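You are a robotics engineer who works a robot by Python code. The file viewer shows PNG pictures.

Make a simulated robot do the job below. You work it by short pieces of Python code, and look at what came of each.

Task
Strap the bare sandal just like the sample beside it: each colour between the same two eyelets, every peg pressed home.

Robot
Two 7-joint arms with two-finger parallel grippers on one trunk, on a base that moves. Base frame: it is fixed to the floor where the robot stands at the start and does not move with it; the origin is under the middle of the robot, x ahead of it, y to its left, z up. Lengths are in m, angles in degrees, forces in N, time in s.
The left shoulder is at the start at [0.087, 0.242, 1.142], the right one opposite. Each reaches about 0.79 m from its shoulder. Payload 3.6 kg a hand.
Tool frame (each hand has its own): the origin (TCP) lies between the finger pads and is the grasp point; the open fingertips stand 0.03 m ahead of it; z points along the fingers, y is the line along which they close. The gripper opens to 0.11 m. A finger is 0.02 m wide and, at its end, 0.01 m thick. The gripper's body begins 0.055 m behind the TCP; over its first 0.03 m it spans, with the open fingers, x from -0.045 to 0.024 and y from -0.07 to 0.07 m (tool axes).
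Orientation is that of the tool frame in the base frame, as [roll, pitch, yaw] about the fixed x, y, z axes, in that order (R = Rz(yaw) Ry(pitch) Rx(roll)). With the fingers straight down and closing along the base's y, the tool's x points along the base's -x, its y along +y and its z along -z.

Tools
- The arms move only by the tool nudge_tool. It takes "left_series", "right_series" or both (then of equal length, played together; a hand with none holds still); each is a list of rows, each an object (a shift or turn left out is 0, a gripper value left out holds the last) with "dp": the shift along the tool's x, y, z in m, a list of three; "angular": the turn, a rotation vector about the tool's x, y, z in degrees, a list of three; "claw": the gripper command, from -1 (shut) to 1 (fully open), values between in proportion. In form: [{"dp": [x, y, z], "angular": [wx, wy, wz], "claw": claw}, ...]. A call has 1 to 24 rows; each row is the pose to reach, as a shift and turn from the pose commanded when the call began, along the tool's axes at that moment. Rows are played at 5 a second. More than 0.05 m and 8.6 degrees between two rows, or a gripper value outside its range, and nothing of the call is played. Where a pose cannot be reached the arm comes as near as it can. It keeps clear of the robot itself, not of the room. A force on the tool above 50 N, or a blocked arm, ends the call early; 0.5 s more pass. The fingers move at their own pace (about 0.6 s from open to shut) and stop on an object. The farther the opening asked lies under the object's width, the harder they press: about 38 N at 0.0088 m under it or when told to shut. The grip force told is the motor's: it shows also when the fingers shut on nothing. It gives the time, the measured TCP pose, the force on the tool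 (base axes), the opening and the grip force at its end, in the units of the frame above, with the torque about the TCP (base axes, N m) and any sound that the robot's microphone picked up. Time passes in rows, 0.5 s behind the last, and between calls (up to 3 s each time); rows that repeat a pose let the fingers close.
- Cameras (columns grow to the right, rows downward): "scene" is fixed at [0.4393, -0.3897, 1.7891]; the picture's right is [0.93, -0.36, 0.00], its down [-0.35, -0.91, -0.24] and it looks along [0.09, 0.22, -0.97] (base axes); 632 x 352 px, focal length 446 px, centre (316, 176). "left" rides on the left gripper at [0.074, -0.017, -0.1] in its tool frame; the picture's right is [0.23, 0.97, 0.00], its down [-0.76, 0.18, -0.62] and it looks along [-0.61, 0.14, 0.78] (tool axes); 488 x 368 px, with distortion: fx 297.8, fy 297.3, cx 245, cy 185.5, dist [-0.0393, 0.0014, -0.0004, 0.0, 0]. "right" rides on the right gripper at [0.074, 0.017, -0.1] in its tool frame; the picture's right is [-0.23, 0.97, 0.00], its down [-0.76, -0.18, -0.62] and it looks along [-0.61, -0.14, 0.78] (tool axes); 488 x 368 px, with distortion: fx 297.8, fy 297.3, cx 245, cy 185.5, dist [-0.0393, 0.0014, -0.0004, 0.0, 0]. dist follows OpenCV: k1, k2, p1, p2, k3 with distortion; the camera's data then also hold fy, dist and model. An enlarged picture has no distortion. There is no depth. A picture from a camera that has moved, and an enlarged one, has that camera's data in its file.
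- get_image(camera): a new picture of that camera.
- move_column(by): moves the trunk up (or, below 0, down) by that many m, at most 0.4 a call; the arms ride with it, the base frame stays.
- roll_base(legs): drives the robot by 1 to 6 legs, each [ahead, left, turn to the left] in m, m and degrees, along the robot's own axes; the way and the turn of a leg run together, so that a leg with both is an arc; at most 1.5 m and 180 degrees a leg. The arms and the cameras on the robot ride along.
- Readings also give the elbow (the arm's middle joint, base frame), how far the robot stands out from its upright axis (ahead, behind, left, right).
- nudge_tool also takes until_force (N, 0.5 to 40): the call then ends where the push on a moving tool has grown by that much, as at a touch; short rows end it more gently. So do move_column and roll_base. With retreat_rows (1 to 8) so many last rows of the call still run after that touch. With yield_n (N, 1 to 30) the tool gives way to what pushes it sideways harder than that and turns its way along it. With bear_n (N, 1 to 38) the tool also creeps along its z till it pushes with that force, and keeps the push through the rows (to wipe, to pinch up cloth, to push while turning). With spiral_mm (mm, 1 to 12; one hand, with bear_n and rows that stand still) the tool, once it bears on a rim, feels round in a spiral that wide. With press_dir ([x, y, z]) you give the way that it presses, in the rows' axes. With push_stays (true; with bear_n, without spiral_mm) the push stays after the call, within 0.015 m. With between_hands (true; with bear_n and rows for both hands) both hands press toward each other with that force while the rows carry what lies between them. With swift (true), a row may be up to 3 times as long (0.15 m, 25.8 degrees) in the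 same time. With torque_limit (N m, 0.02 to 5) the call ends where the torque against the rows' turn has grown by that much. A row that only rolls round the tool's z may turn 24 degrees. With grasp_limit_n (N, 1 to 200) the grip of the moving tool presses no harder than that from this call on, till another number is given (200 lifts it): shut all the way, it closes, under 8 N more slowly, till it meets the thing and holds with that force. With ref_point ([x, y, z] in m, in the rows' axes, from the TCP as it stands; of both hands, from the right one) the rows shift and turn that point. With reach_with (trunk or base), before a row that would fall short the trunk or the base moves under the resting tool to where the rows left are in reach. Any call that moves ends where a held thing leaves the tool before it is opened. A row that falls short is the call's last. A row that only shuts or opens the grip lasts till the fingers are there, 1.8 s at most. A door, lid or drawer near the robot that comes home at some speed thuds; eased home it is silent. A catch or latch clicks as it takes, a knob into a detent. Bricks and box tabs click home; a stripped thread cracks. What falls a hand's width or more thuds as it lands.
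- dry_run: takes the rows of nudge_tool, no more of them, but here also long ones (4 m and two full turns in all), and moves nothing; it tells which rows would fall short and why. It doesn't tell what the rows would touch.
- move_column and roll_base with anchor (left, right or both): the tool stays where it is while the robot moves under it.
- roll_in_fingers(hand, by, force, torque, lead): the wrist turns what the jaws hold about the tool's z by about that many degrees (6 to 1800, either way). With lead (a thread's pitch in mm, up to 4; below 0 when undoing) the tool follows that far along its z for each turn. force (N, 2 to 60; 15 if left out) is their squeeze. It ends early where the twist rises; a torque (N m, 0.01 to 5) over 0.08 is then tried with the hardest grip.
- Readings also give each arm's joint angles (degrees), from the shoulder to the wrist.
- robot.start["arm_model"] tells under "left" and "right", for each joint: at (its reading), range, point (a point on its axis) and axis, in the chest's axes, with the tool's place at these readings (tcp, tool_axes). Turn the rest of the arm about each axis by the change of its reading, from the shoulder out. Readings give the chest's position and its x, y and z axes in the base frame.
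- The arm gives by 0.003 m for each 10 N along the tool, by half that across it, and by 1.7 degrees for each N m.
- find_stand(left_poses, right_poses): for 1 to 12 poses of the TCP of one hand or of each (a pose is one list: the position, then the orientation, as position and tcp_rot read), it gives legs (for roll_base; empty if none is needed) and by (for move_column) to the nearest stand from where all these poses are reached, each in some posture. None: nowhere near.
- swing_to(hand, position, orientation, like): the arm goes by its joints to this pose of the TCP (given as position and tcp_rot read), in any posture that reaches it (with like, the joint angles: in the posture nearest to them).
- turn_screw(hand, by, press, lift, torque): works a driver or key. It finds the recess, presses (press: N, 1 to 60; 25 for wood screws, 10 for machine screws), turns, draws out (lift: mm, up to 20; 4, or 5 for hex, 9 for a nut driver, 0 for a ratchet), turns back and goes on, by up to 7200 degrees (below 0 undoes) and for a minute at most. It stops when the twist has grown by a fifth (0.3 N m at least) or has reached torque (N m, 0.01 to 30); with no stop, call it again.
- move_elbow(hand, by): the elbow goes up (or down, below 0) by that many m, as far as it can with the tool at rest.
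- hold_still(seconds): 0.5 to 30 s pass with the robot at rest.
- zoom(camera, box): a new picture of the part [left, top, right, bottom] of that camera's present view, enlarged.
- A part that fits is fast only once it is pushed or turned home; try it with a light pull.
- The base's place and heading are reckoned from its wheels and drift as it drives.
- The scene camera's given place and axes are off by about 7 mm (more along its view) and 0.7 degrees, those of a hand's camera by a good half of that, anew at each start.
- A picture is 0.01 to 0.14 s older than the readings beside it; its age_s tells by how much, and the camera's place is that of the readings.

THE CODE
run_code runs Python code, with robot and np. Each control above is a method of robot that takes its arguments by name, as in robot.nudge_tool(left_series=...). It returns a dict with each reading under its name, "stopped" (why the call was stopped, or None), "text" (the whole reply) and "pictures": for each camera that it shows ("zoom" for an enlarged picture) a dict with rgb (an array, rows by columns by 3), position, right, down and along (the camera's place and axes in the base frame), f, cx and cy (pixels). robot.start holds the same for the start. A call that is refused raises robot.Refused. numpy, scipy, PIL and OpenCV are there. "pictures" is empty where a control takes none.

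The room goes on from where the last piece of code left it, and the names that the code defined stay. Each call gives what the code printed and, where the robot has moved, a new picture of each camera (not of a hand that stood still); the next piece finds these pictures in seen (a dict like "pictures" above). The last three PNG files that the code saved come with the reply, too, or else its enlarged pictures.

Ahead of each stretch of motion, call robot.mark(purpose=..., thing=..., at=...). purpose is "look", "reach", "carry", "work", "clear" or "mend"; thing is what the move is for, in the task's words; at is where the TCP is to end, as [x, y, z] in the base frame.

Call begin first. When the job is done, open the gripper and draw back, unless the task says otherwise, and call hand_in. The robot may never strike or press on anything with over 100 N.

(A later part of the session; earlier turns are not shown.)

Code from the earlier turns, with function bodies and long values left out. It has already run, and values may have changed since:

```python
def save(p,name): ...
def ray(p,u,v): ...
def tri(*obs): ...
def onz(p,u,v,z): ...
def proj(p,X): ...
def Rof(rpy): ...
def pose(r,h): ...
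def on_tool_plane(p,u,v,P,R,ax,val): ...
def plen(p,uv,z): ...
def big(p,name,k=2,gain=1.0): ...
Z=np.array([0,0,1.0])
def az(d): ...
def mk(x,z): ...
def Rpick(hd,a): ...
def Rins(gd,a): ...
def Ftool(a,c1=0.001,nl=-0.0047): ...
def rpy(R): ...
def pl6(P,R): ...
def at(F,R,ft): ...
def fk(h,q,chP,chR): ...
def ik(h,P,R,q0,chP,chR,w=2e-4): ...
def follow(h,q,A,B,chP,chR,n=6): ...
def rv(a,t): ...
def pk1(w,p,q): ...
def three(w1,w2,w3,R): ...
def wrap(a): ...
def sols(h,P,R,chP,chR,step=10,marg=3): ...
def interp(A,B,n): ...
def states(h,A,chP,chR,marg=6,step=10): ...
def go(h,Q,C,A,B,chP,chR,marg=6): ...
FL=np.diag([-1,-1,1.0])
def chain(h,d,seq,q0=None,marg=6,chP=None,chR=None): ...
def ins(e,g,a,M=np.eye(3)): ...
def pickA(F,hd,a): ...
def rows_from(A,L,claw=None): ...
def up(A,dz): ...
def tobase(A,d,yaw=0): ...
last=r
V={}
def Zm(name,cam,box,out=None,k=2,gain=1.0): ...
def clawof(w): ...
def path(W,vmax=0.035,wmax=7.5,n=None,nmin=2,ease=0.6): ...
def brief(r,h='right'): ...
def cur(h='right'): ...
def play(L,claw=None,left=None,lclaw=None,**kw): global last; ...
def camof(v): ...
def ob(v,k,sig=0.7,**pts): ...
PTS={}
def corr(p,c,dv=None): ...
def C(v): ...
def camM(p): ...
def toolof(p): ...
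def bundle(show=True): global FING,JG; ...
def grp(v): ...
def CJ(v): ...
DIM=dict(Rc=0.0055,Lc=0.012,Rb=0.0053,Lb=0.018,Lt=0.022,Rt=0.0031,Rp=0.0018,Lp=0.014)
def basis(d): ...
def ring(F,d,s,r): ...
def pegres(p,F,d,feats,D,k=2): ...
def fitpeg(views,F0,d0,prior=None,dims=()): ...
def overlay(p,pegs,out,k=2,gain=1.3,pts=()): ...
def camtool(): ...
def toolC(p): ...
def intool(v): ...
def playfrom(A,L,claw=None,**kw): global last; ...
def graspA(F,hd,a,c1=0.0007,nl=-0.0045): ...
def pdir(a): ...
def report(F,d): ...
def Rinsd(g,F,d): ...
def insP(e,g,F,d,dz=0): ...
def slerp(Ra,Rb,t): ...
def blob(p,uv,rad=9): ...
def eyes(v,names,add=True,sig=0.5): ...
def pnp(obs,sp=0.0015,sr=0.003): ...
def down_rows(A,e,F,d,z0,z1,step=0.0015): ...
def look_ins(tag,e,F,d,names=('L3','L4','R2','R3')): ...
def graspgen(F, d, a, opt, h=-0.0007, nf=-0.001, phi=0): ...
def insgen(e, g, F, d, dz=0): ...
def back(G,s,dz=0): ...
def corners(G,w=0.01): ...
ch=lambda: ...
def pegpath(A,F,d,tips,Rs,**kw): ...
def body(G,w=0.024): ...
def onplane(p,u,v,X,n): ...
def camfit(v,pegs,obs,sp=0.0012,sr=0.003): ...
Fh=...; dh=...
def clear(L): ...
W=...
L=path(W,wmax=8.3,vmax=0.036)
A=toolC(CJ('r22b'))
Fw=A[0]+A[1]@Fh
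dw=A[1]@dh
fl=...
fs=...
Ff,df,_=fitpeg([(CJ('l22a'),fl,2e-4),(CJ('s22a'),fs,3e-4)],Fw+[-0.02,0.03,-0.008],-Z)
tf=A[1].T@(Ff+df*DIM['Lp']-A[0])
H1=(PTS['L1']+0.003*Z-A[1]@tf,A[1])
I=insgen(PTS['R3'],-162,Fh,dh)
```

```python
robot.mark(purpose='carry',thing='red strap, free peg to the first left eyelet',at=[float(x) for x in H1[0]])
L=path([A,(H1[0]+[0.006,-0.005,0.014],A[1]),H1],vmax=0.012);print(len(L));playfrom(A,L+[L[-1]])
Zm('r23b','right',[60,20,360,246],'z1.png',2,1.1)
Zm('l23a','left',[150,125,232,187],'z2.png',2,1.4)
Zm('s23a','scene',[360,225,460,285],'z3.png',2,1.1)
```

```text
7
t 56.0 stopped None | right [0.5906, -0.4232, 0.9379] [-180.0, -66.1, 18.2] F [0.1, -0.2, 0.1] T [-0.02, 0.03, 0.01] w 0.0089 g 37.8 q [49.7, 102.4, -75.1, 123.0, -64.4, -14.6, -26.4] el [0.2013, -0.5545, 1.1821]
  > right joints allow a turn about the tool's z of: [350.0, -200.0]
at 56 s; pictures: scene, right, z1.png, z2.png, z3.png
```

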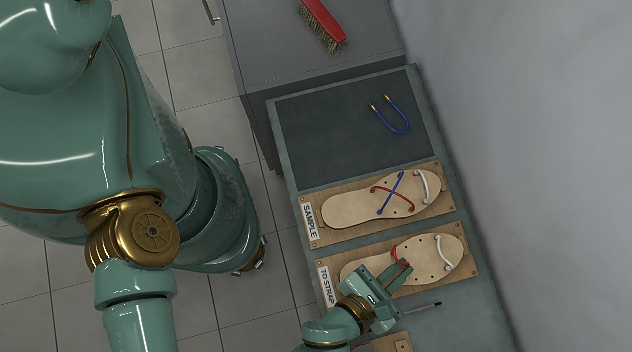

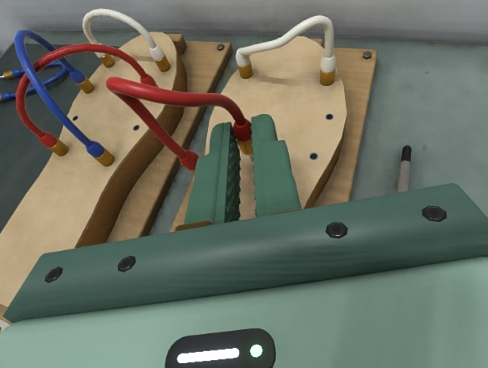

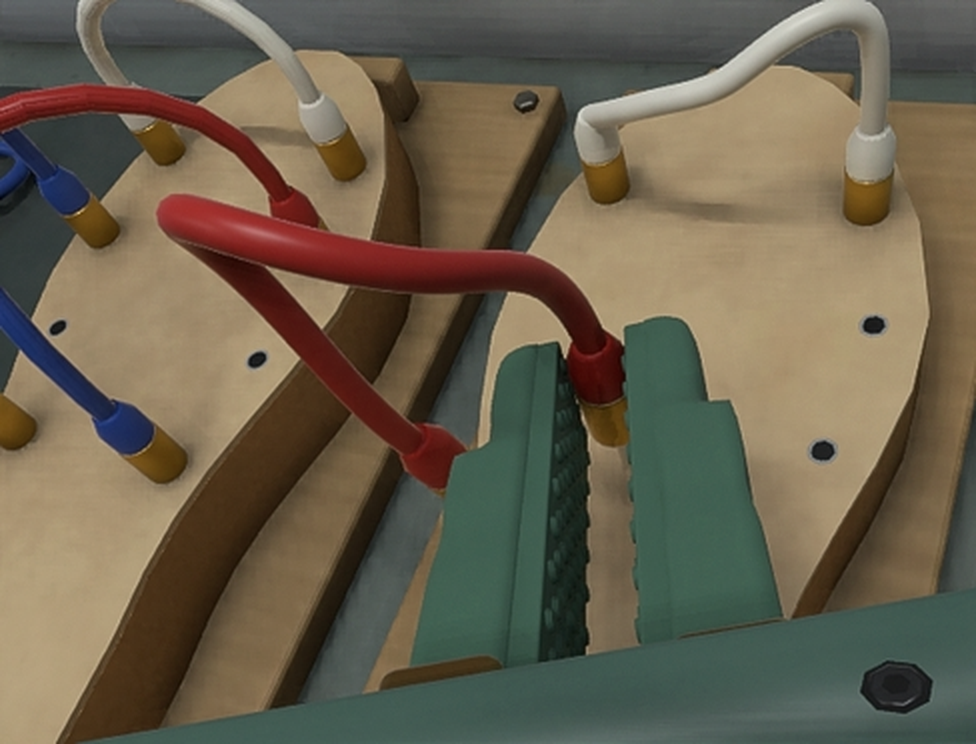

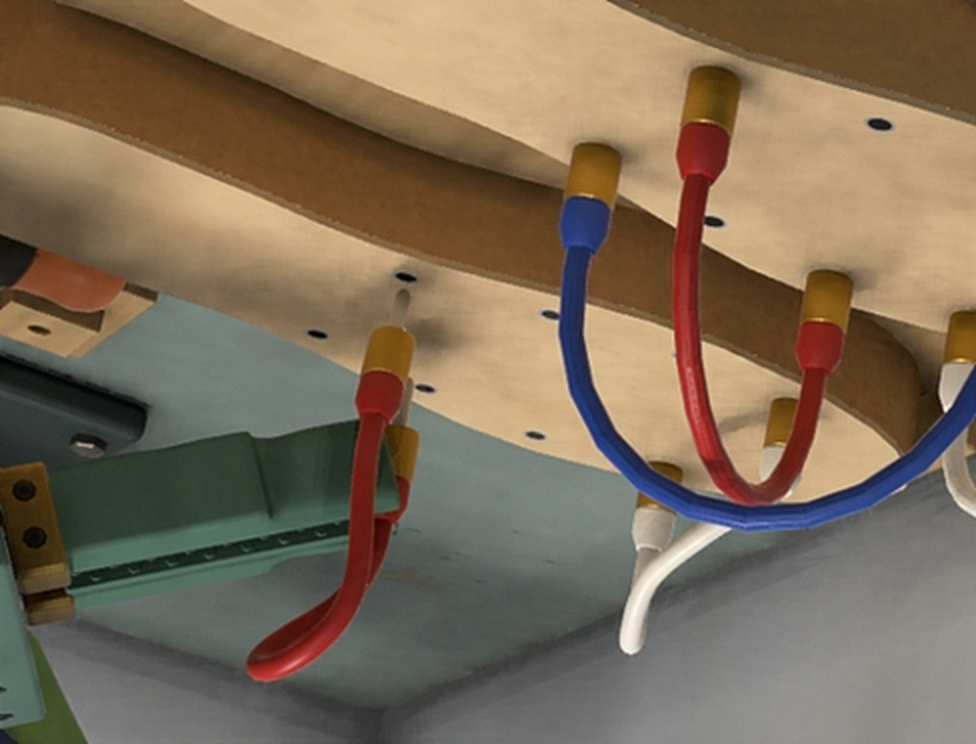

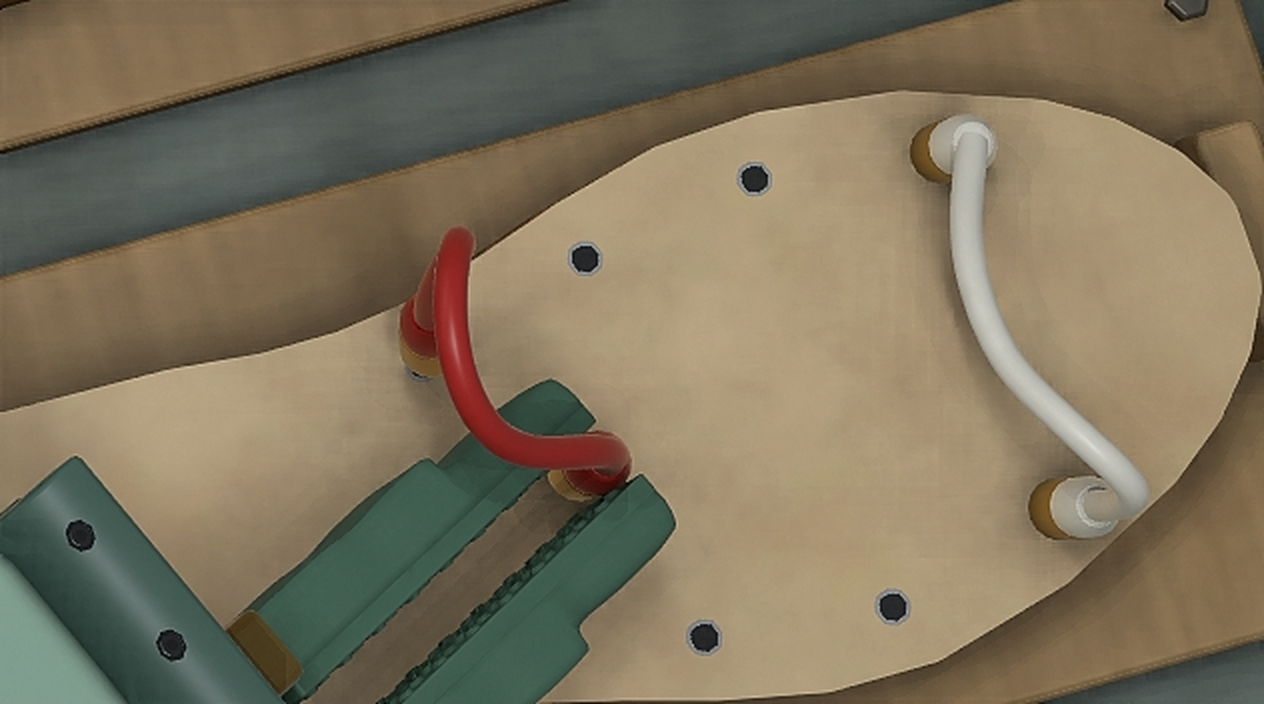

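```python
ob('r23b',2,0.6,R3=(874,325),R2=(822,451),sR2=(257,359),sL2=(58,327))
ob('l23a',2,0.6,L1=(406,277),R1=(317,334),R2=(425,388),R3=(535,435),sL2=(880,124));eyes('s23a',['L2','L3','R2','R3'])
bundle(False)
Zm('l23b','left',[170,140,200,163]);Zm('s23b','scene',[385,240,420,270])
A=toolC(CJ('r23b'));Fw=A[0]+A[1]@Fh;dw=A[1]@dh
fl=dict(cs=[(365,345),(361,368),(413,342),(409,372)],r0=[(390,326)],r1=[(385,371)],tip=[(404,289)],ax=[(400,308),(376,418)])
fs=dict(r0=[(422,376),(405,366),(400,345)],r1=[(424,357),(406,348)],r2=[(400,325),(408,303)])
Ff,df,_=fitpeg([(CJ('l23a'),fl,2e-4),(CJ('s23a'),fs,3e-4)],A[0]+A[1]@tf-df*DIM['Lp'],df,prior=lambda F,d,d0=df:(d-d0)[:2]/0.03)
print('free tip-L1',Ff+df*DIM['Lp']-PTS['L1'],'pred',A[0]+A[1]@tf-PTS['L1'],'held tip z',(Fw+dw*DIM['Lp']-PTS['L1'])[2])
overlay(CJ('l23b'),[(Ff,df)],'z1.png',pts=[PTS['L1']]);overlay(CJ('s23b'),[(Ff,df)],'z2.png',gain=1.2,pts=[PTS['L1']])
```

```text
L2 [292.6 129.5] off mm [-0.  0.] size mm [4.5 4.5]
L3 [377.4  89.5] off mm [ 0. -0.] size mm [4.9 4.6]
R2 [352.3 318.8] off mm [0. 0.] size mm [4.9 4.9]
R3 [446.5 303.6] off mm [0.  0.1] size mm [4.6 4.9]
F [ 0.6035 -0.3871  0.9033] d [ 0.0599 -0.2069 -0.9765] az -73.8 el -77.6 sd mm [0.19 0.27 0.18] deg [0.9 0.8] rms [0.24, 0.17] {}
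free tip-L1 [-0.     -0.0009  0.0029] pred [-0.0005  0.0001  0.0032] held tip z 0.013172256296741236
at 56 s; pictures: z1.png, z2.png
```

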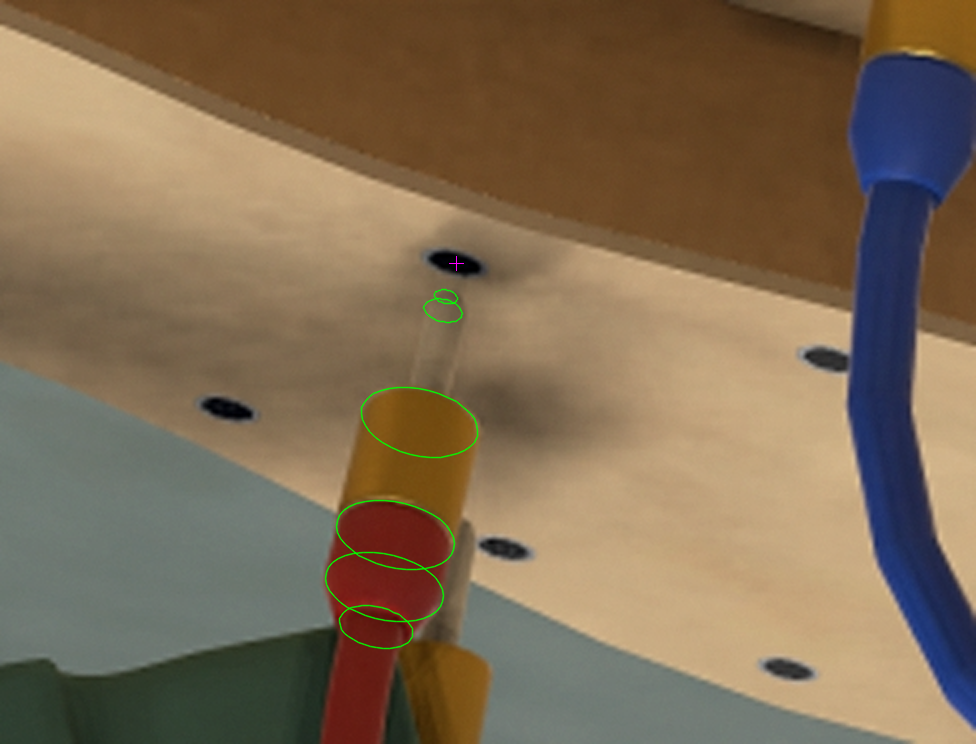

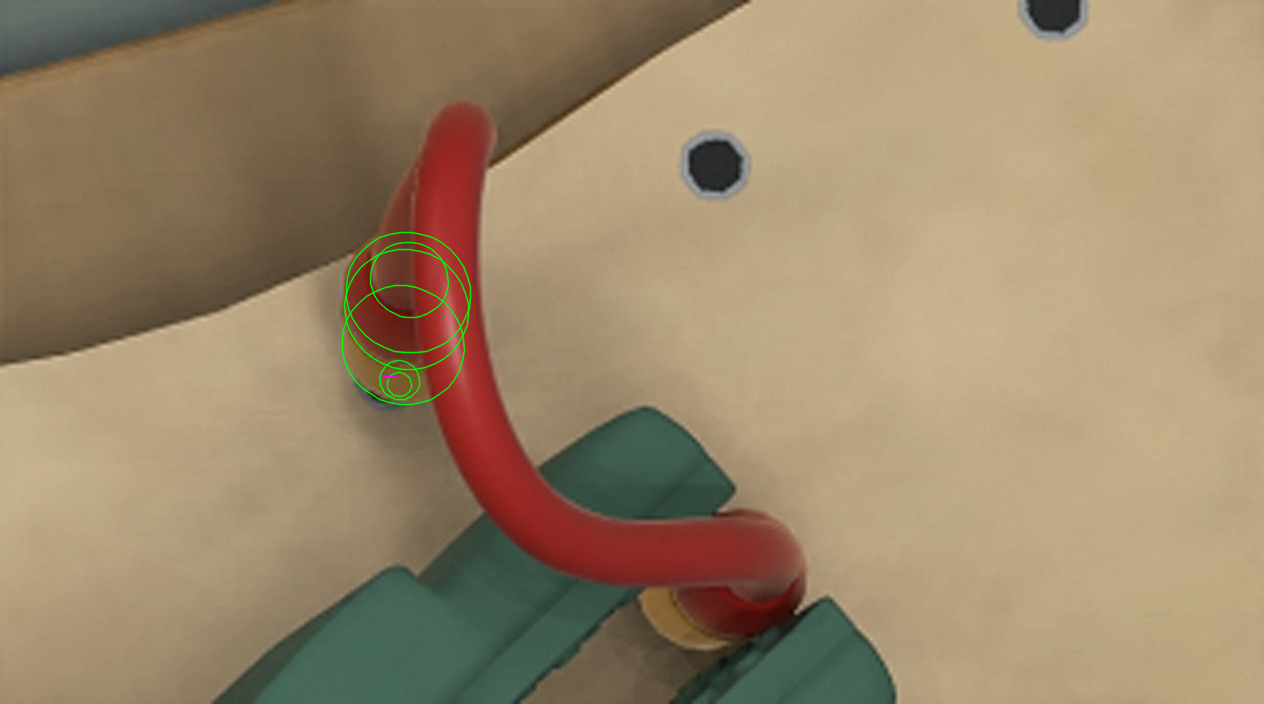

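```python
steps=[(0,0.0006,-0.001),(0,0.0006,-0.003),(0,0.0004,-0.005),(0.0004,-0.0008,-0.007),(0.0012,-0.003,-0.0088),(0.0025,-0.006,-0.010),(0.004,-0.010,-0.0105)]
L=[(A[0]+np.array(s),A[1]) for s in steps];playfrom(A,L)
Zm('l24b','left',[165,138,205,168],'z1.png',2,1.4);Zm('s24b','scene',[380,238,425,272],'z2.png',2,1.2)
```

```text
t 58.0 stopped None | right [0.5952, -0.4335, 0.9269] [-180.0, -66.1, 18.2] F [0.1, 1.1, -0.1] T [0.02, -0.01, -0.02] w 0.0089 g 37.9 q [51.4, 100.6, -77.4, 119.5, -73.9, -14.2, -17.9] el [0.2066, -0.5544, 1.1758]
  > right joints allow a turn about the tool's z of: [360.0, -160.0]
at 58 s; pictures: scene, right, z1.png, z2.png
```

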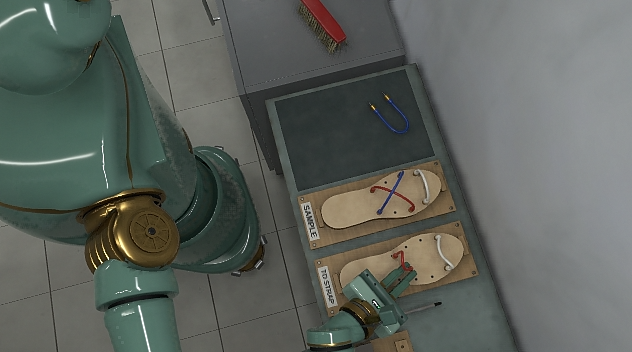

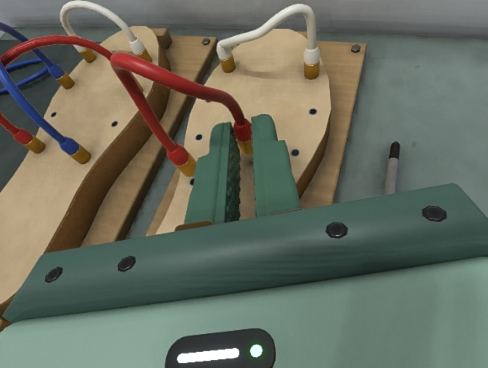

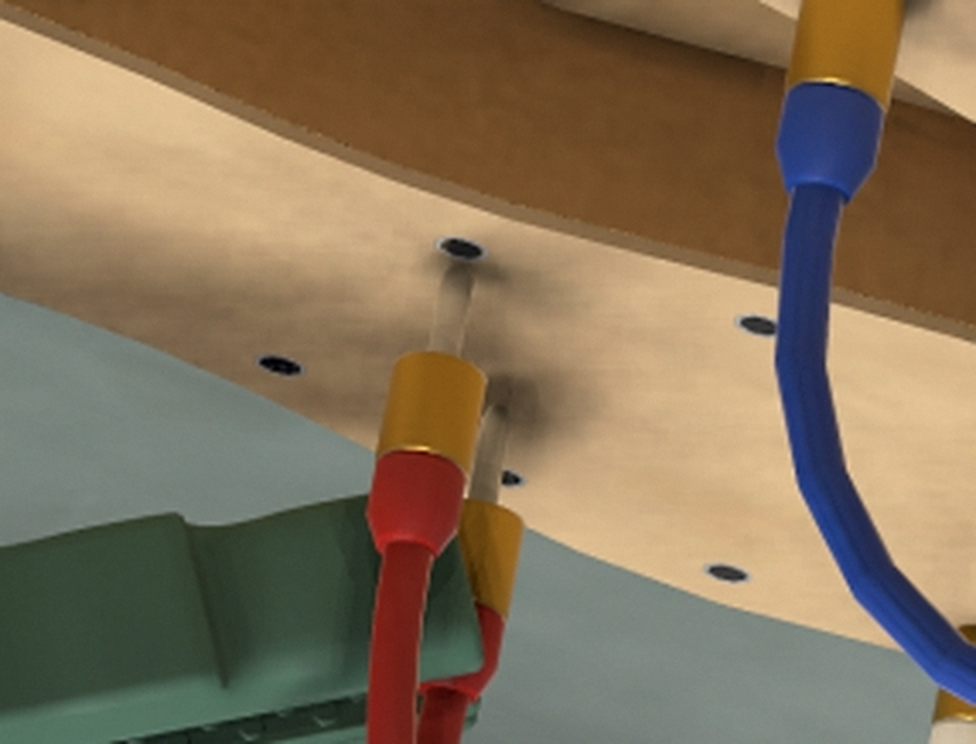

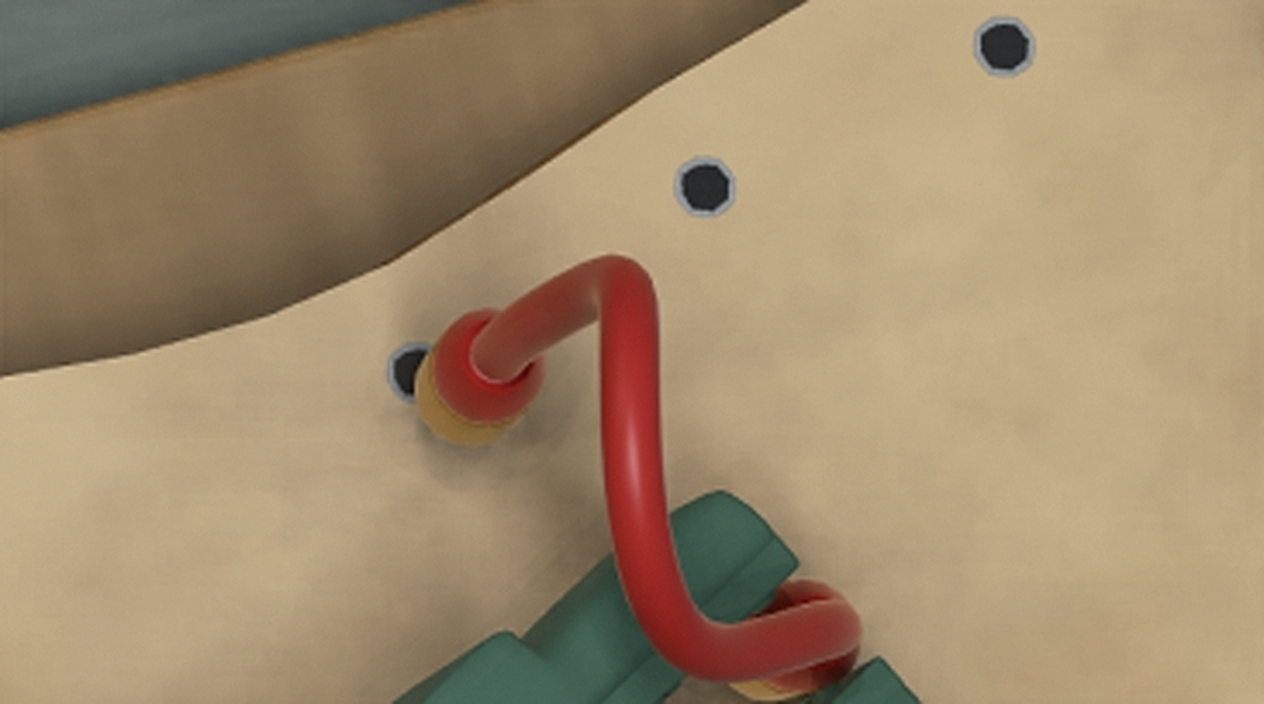

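```python
Zm('r24b','right',[60,20,360,246]);e1=eyes('r24b',['R3','R2','sR2','L2','sL2'],add=False)
A=pnp([('r24b',n,uv,.5) for n,uv in e1.items()]);I=insgen(PTS['R3'],-162,Fh,dh);H=up(I,0.0136+0.003)
print('tip z',(A[0]+A[1]@(Fh+dh*DIM['Lp'])-PTS['R3']))
robot.mark(purpose='carry',thing='red strap, first peg to the third right eyelet',at=[float(x) for x in I[0]])
L=path([A,((A[0]+H[0])/2+0.0012*Z,H[1]),H],vmax=0.009);print(len(L));playfrom(A,L+[L[-1]])
Zm('r25b','right',[30,40,360,256],'z1.png',2,1.1)
Zm('l25a','left',[160,135,225,184],'z2.png',2,1.4)
Zm('s25a','scene',[385,230,460,285],'z3.png',2,1.1)
```

```text
R3 [410.3 154.4] off mm [0.3 0.6] size mm [4.6 3.8]
R2 [381.9 220.1] off mm [0.3 0.5] size mm [4.6 3.8]
sR2 [ 92.9 173.5] off mm [0.1 0.6] size mm [5.2 4.7]
L2 [228.9 195.4] off mm [0.2 0.5] size mm [4.3 3.8]
jit [-0.3 -0.5  0.2] [ 0.02  0.01 -0.  ] res [-0.  -0.2 -0.1  0.2  0.1  0.   0.  -0.1]
tip z [-0.04    0.0301  0.0023]
7
t 59.8 stopped None | right [0.6358, -0.4626, 0.9299] [-179.9, -66.1, 17.6] F [0.3, 0.0, 0.0] T [0.03, 0.03, 0.0] w 0.0089 g 37.8 q [49.8, 95.7, -70.7, 109.1, -106.6, -8.3, 13.6] el [0.2254, -0.5577, 1.1581]
  > right joints allow a turn about the tool's z of: [160.0, -230.0]
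at 60 s; pictures: scene, right, z1.png, z2.png, z3.png
```

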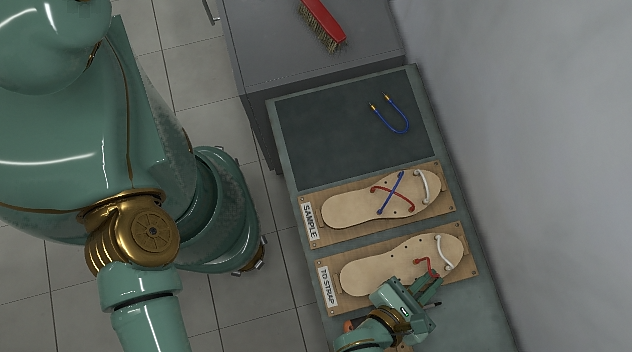

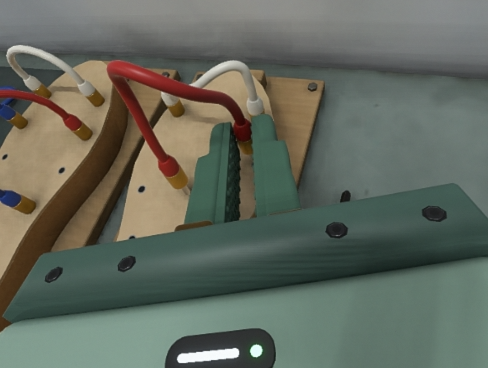

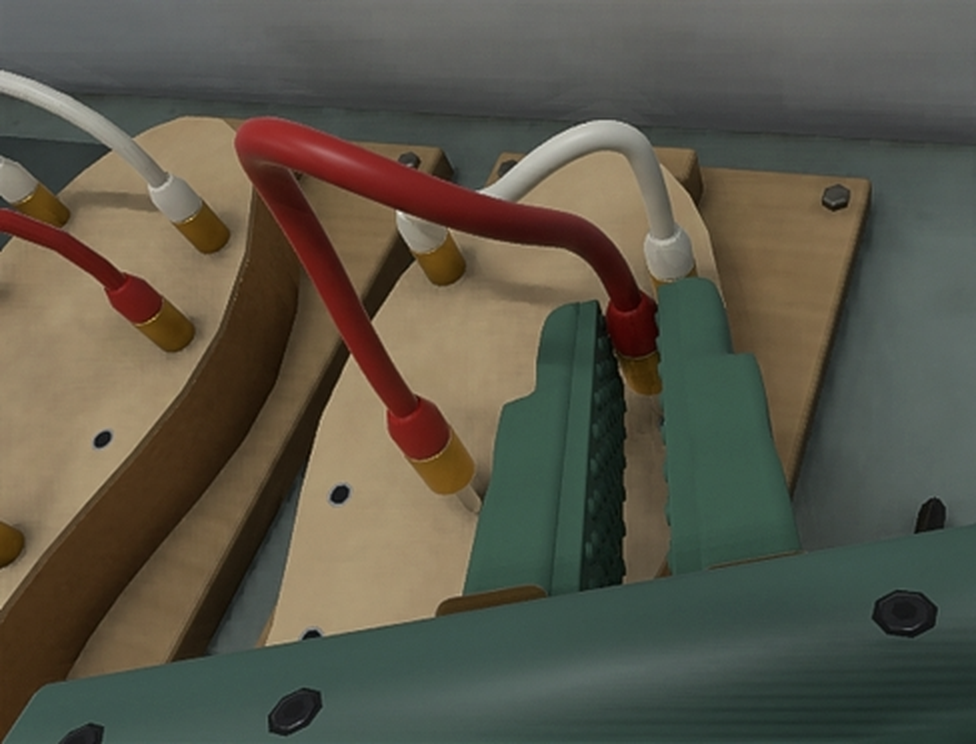

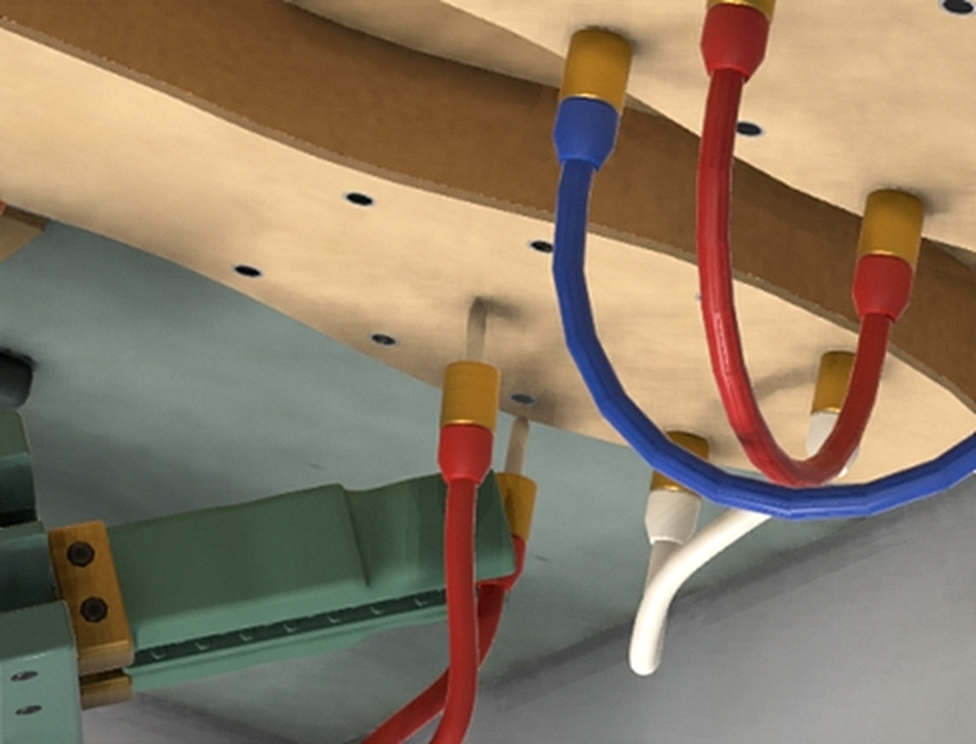

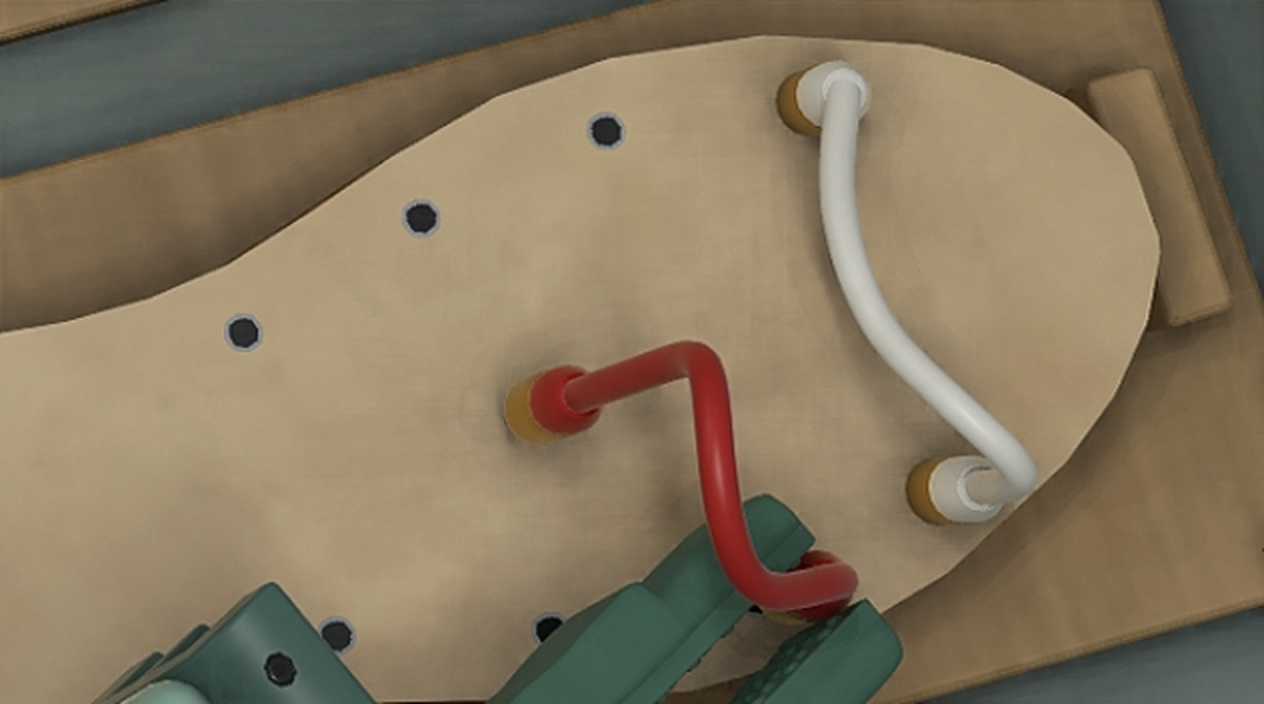

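```python
ob('r25b',2,0.6,L2=(339,494),sR2=(103,439));ob('r25b',2,1.0,bR=(836,194))
ob('l25a',2,0.6,L1=(360,199),R1=(248,271),R2=(383,339),R3=(522,398))
Zm('r25c','right',[0,130,82,192]);eyes('r25c',['sR2'])
bundle(False)
Zm('l25b','left',[180,152,210,175]);Zm('r25a','right',[215,110,297,172])
A=toolC(CJ('r25b'));Fw=A[0]+A[1]@Fh;dw=A[1]@dh;print('tip',Fw+dw*DIM['Lp']-PTS['R3'],dw)
overlay(CJ('l25b'),[(Fw,dw)],'z1.png',gain=1.5,pts=[PTS['R3']]);overlay(CJ('r25a'),[(Fw,dw)],'z2.png',gain=1.4,pts=[PTS['R3']]+list(ring(PTS['R3'],Z,0,0.0023)[::45]))
```

```text
sR2 [369.3 241.3] off mm [ 1.6 -0.9] size mm [5.3 5. ]
tip [-0.      0.0004  0.0046] [-0.0026 -0.0001 -1.    ]
at 60 s; pictures: z1.png, z2.png
```

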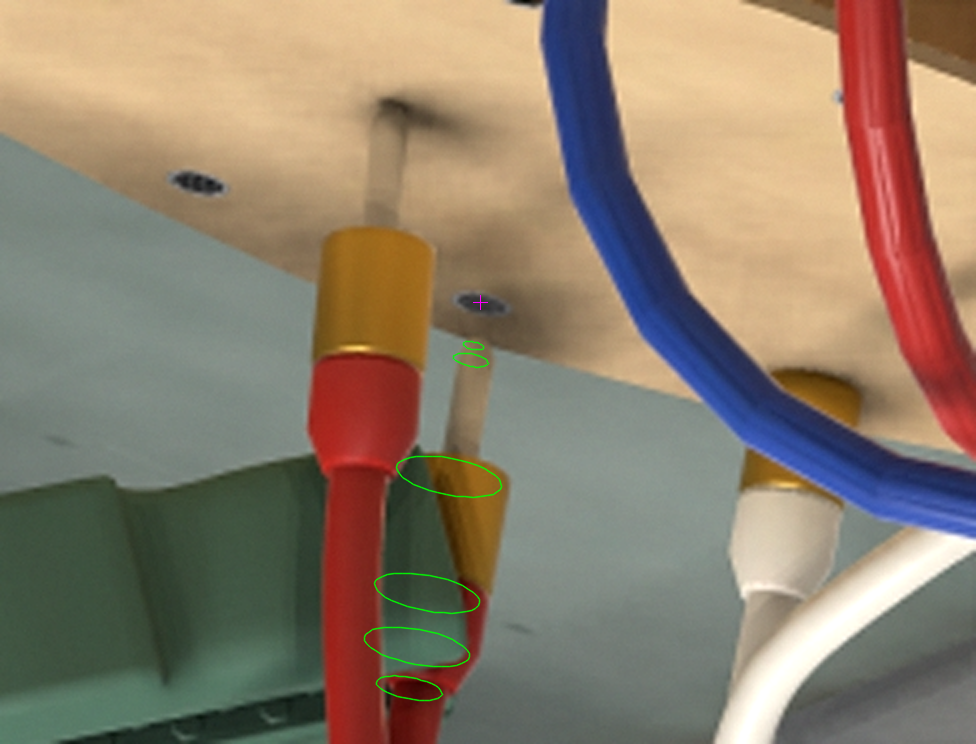

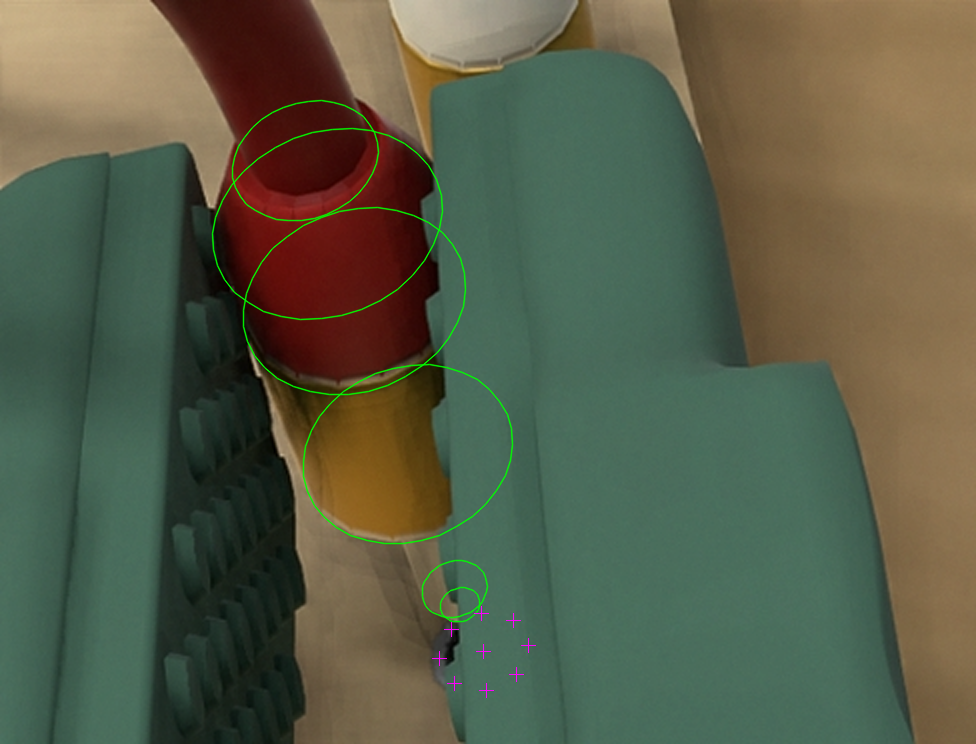

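```python
robot.mark(purpose='work',thing='red strap, press first peg into the third right eyelet',at=[float(x) for x in I[0]])
off=np.array([-0.0003,-0.0004,0]);L=[(A[0]+off-z*Z,A[1]) for z in [0.002,0.0035,0.005,0.0063,0.0076,0.009,0.0105,0.012,0.0135,0.015]]
z0=last['right_position'][2];playfrom(A,L,until_force=6);print('sank',z0-last['right_position'][2])
Zm('r26a','right',[215,110,297,172]);overlay(intool('r26a'),[(Fh,dh)],'z1.png',gain=1.4)
Zm('l26a','left',[170,140,215,174],'z2.png',2,1.5)
```

```text
t 62.6 stopped stopped in row 10 (right hand): the force on the tool changed by as much as was asked; the commanded pose now lies on the row's line, as far along as the tool got | right [0.6348, -0.464, 0.9177] [179.9, -66.9, 17.9] F [-2.2, -0.2, 1.7] T [-0.01, 0.01, -0.04] w 0.0089 g 38.2 q [49.5, 94.5, -72.5, 107.8, -103.0, -11.4, 10.4] el [0.2271, -0.5568, 1.152]
  > right joints allow a turn about the tool's z of: [160.0, -190.0]
  > stopped in row 10 (right hand): the force on the tool changed by as much as was asked; the commanded pose now lies on the row's line, as far along as the tool got
sank 0.012199999999999989
at 63 s; pictures: scene, right, z1.png, z2.png
```

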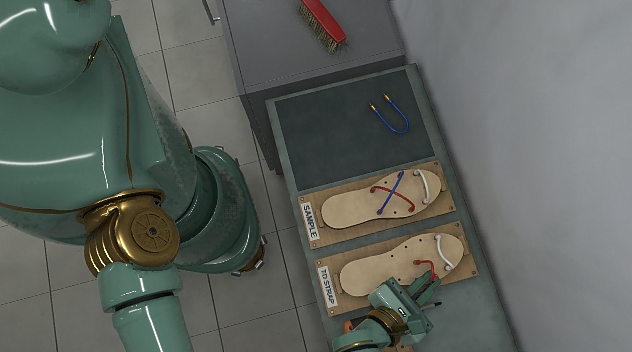

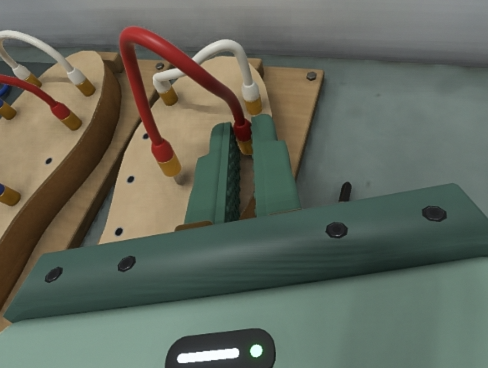

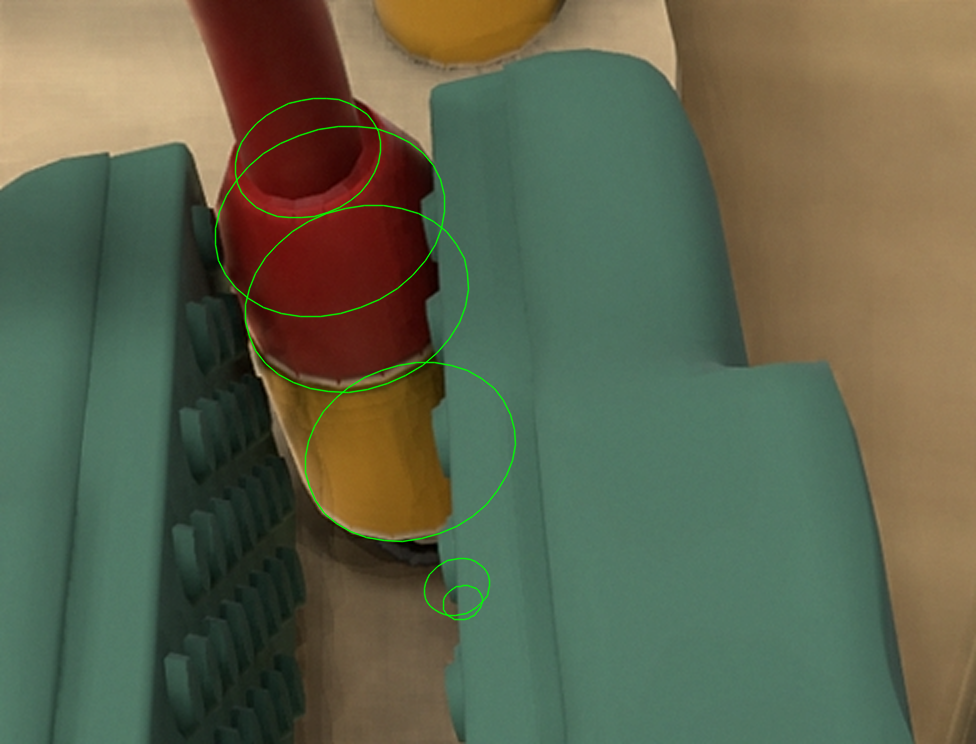

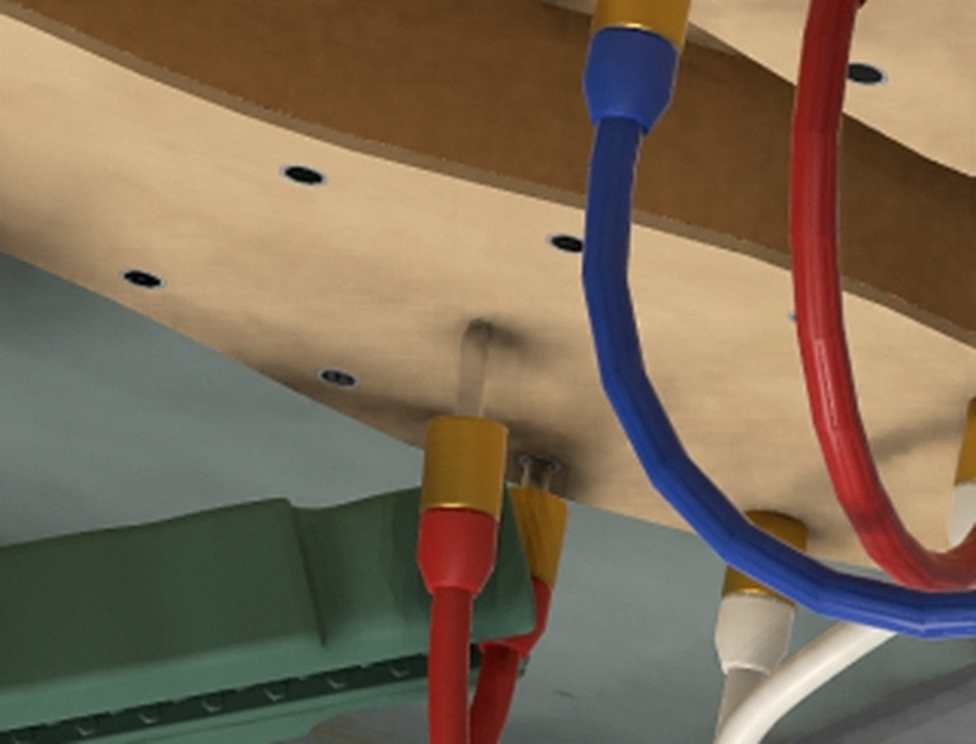

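```python
A=toolC(C('r26a'));off=np.array([-0.0005,0,0]);L=[(A[0]+off-z*Z,A[1]) for z in np.arange(0.0013,0.0106,0.0013)]
z0=last['right_position'][2];playfrom(A,L,until_force=18);print('sank',z0-last['right_position'][2])
Zm('r27b','right',[60,10,340,221],'z1.png',2,1.1)
Zm('l27a','left',[160,140,225,189],'z2.png',2,1.5)
Zm('s27a','scene',[385,230,460,285],'z3.png',2,1.1)
```

```text
t 64.5 stopped None | right [0.6342, -0.4644, 0.9116] [179.9, -67.4, 17.8] F [0.3, -0.1, 9.5] T [0.08, -0.29, 0.0] w 0.0089 g 38.0 q [48.9, 93.9, -73.0, 107.0, -102.4, -13.0, 10.2] el [0.2318, -0.5548, 1.1497]
  > right joints allow a turn about the tool's z of: [160.0, -180.0]
  > heard: snap
sank 0.006099999999999994
at 65 s; pictures: scene, right, z1.png, z2.png, z3.png
```

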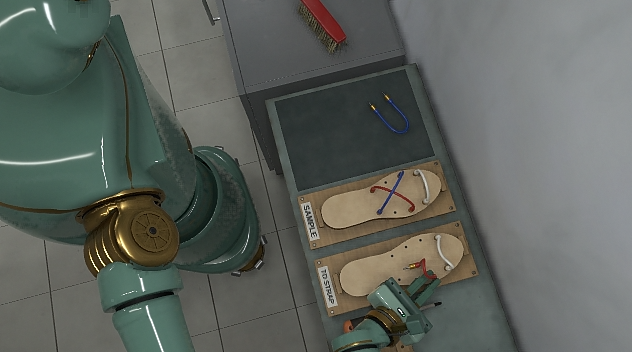

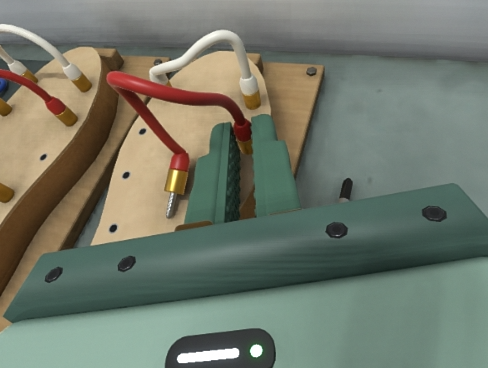

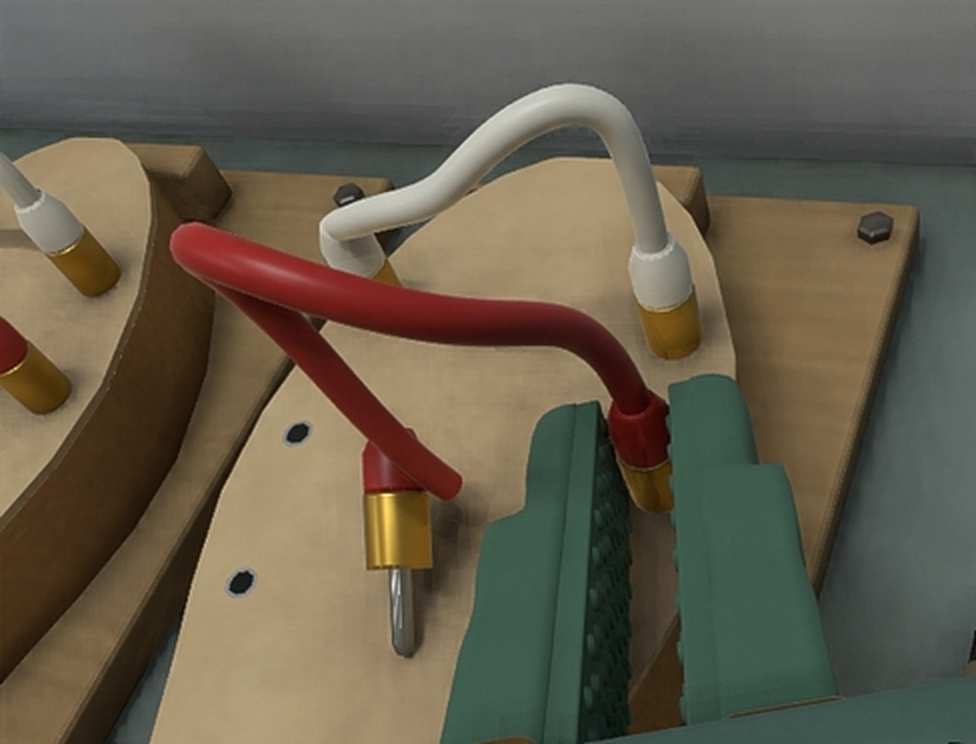

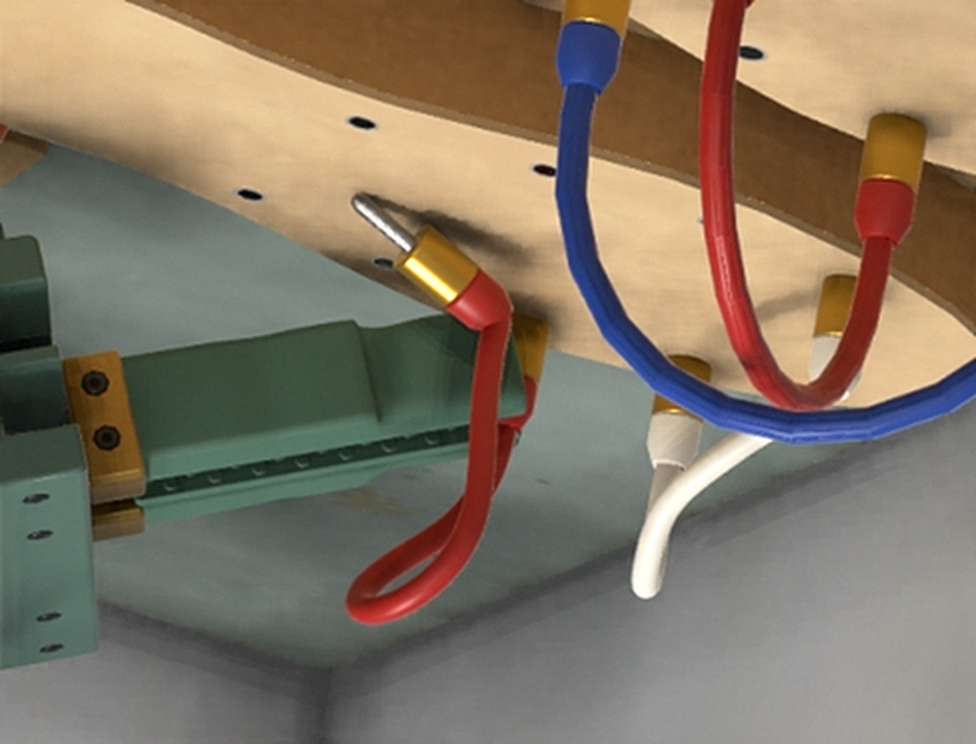

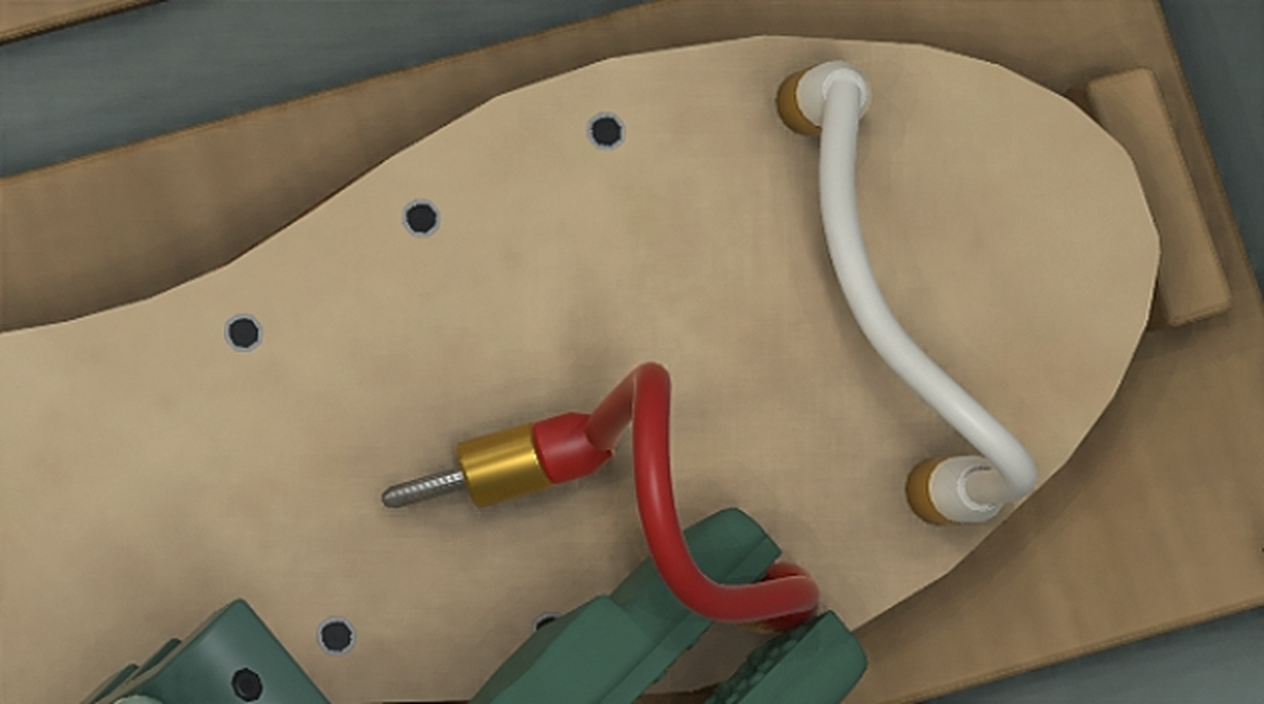

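```python
A=toolC(C('r27b'))
U=(np.array([0.585,-0.44,0.965]),Rins(-175,35)@FL)
robot.mark(purpose='clear',thing='red strap, first peg',at=[float(x) for x in U[0]])
L=[up(A,0.003),up(A,0.004)]+path([up(A,0.004),back(A,0.022,0.004),(np.array([0.595,-0.468,0.945]),slerp(A[1],U[1],0.35)),U],vmax=0.016,wmax=7)
print(len(L),robot.dry_run(right_series=rows_from(A,L))['text'])
playfrom(A,L+[L[-1]],[clawof(0.018)]*5+[clawof(0.026)]*(len(L)-4))
Zm('r28b','right',[120,0,380,196],'z1.png',2,1.1)
Zm('l28a','left',[160,140,225,189],'z2.png',2,1.5)
Zm('s28a','scene',[385,230,460,285],'z3.png',2,1.1)
```

```text
10 every row is in reach
t 67.6 stopped None | right [0.5856, -0.4404, 0.9627] [179.6, -34.4, 5.3] F [0.1, 0.6, -0.2] T [0.01, 0.02, -0.01] w 0.0258 g 0.1 q [62.7, 98.7, -60.4, 124.9, -122.7, 57.7, 14.9] el [0.2138, -0.5519, 1.1691]
  > right joints allow a turn about the tool's z of: [160.0, -190.0]
at 68 s; pictures: scene, right, z1.png, z2.png, z3.png
```

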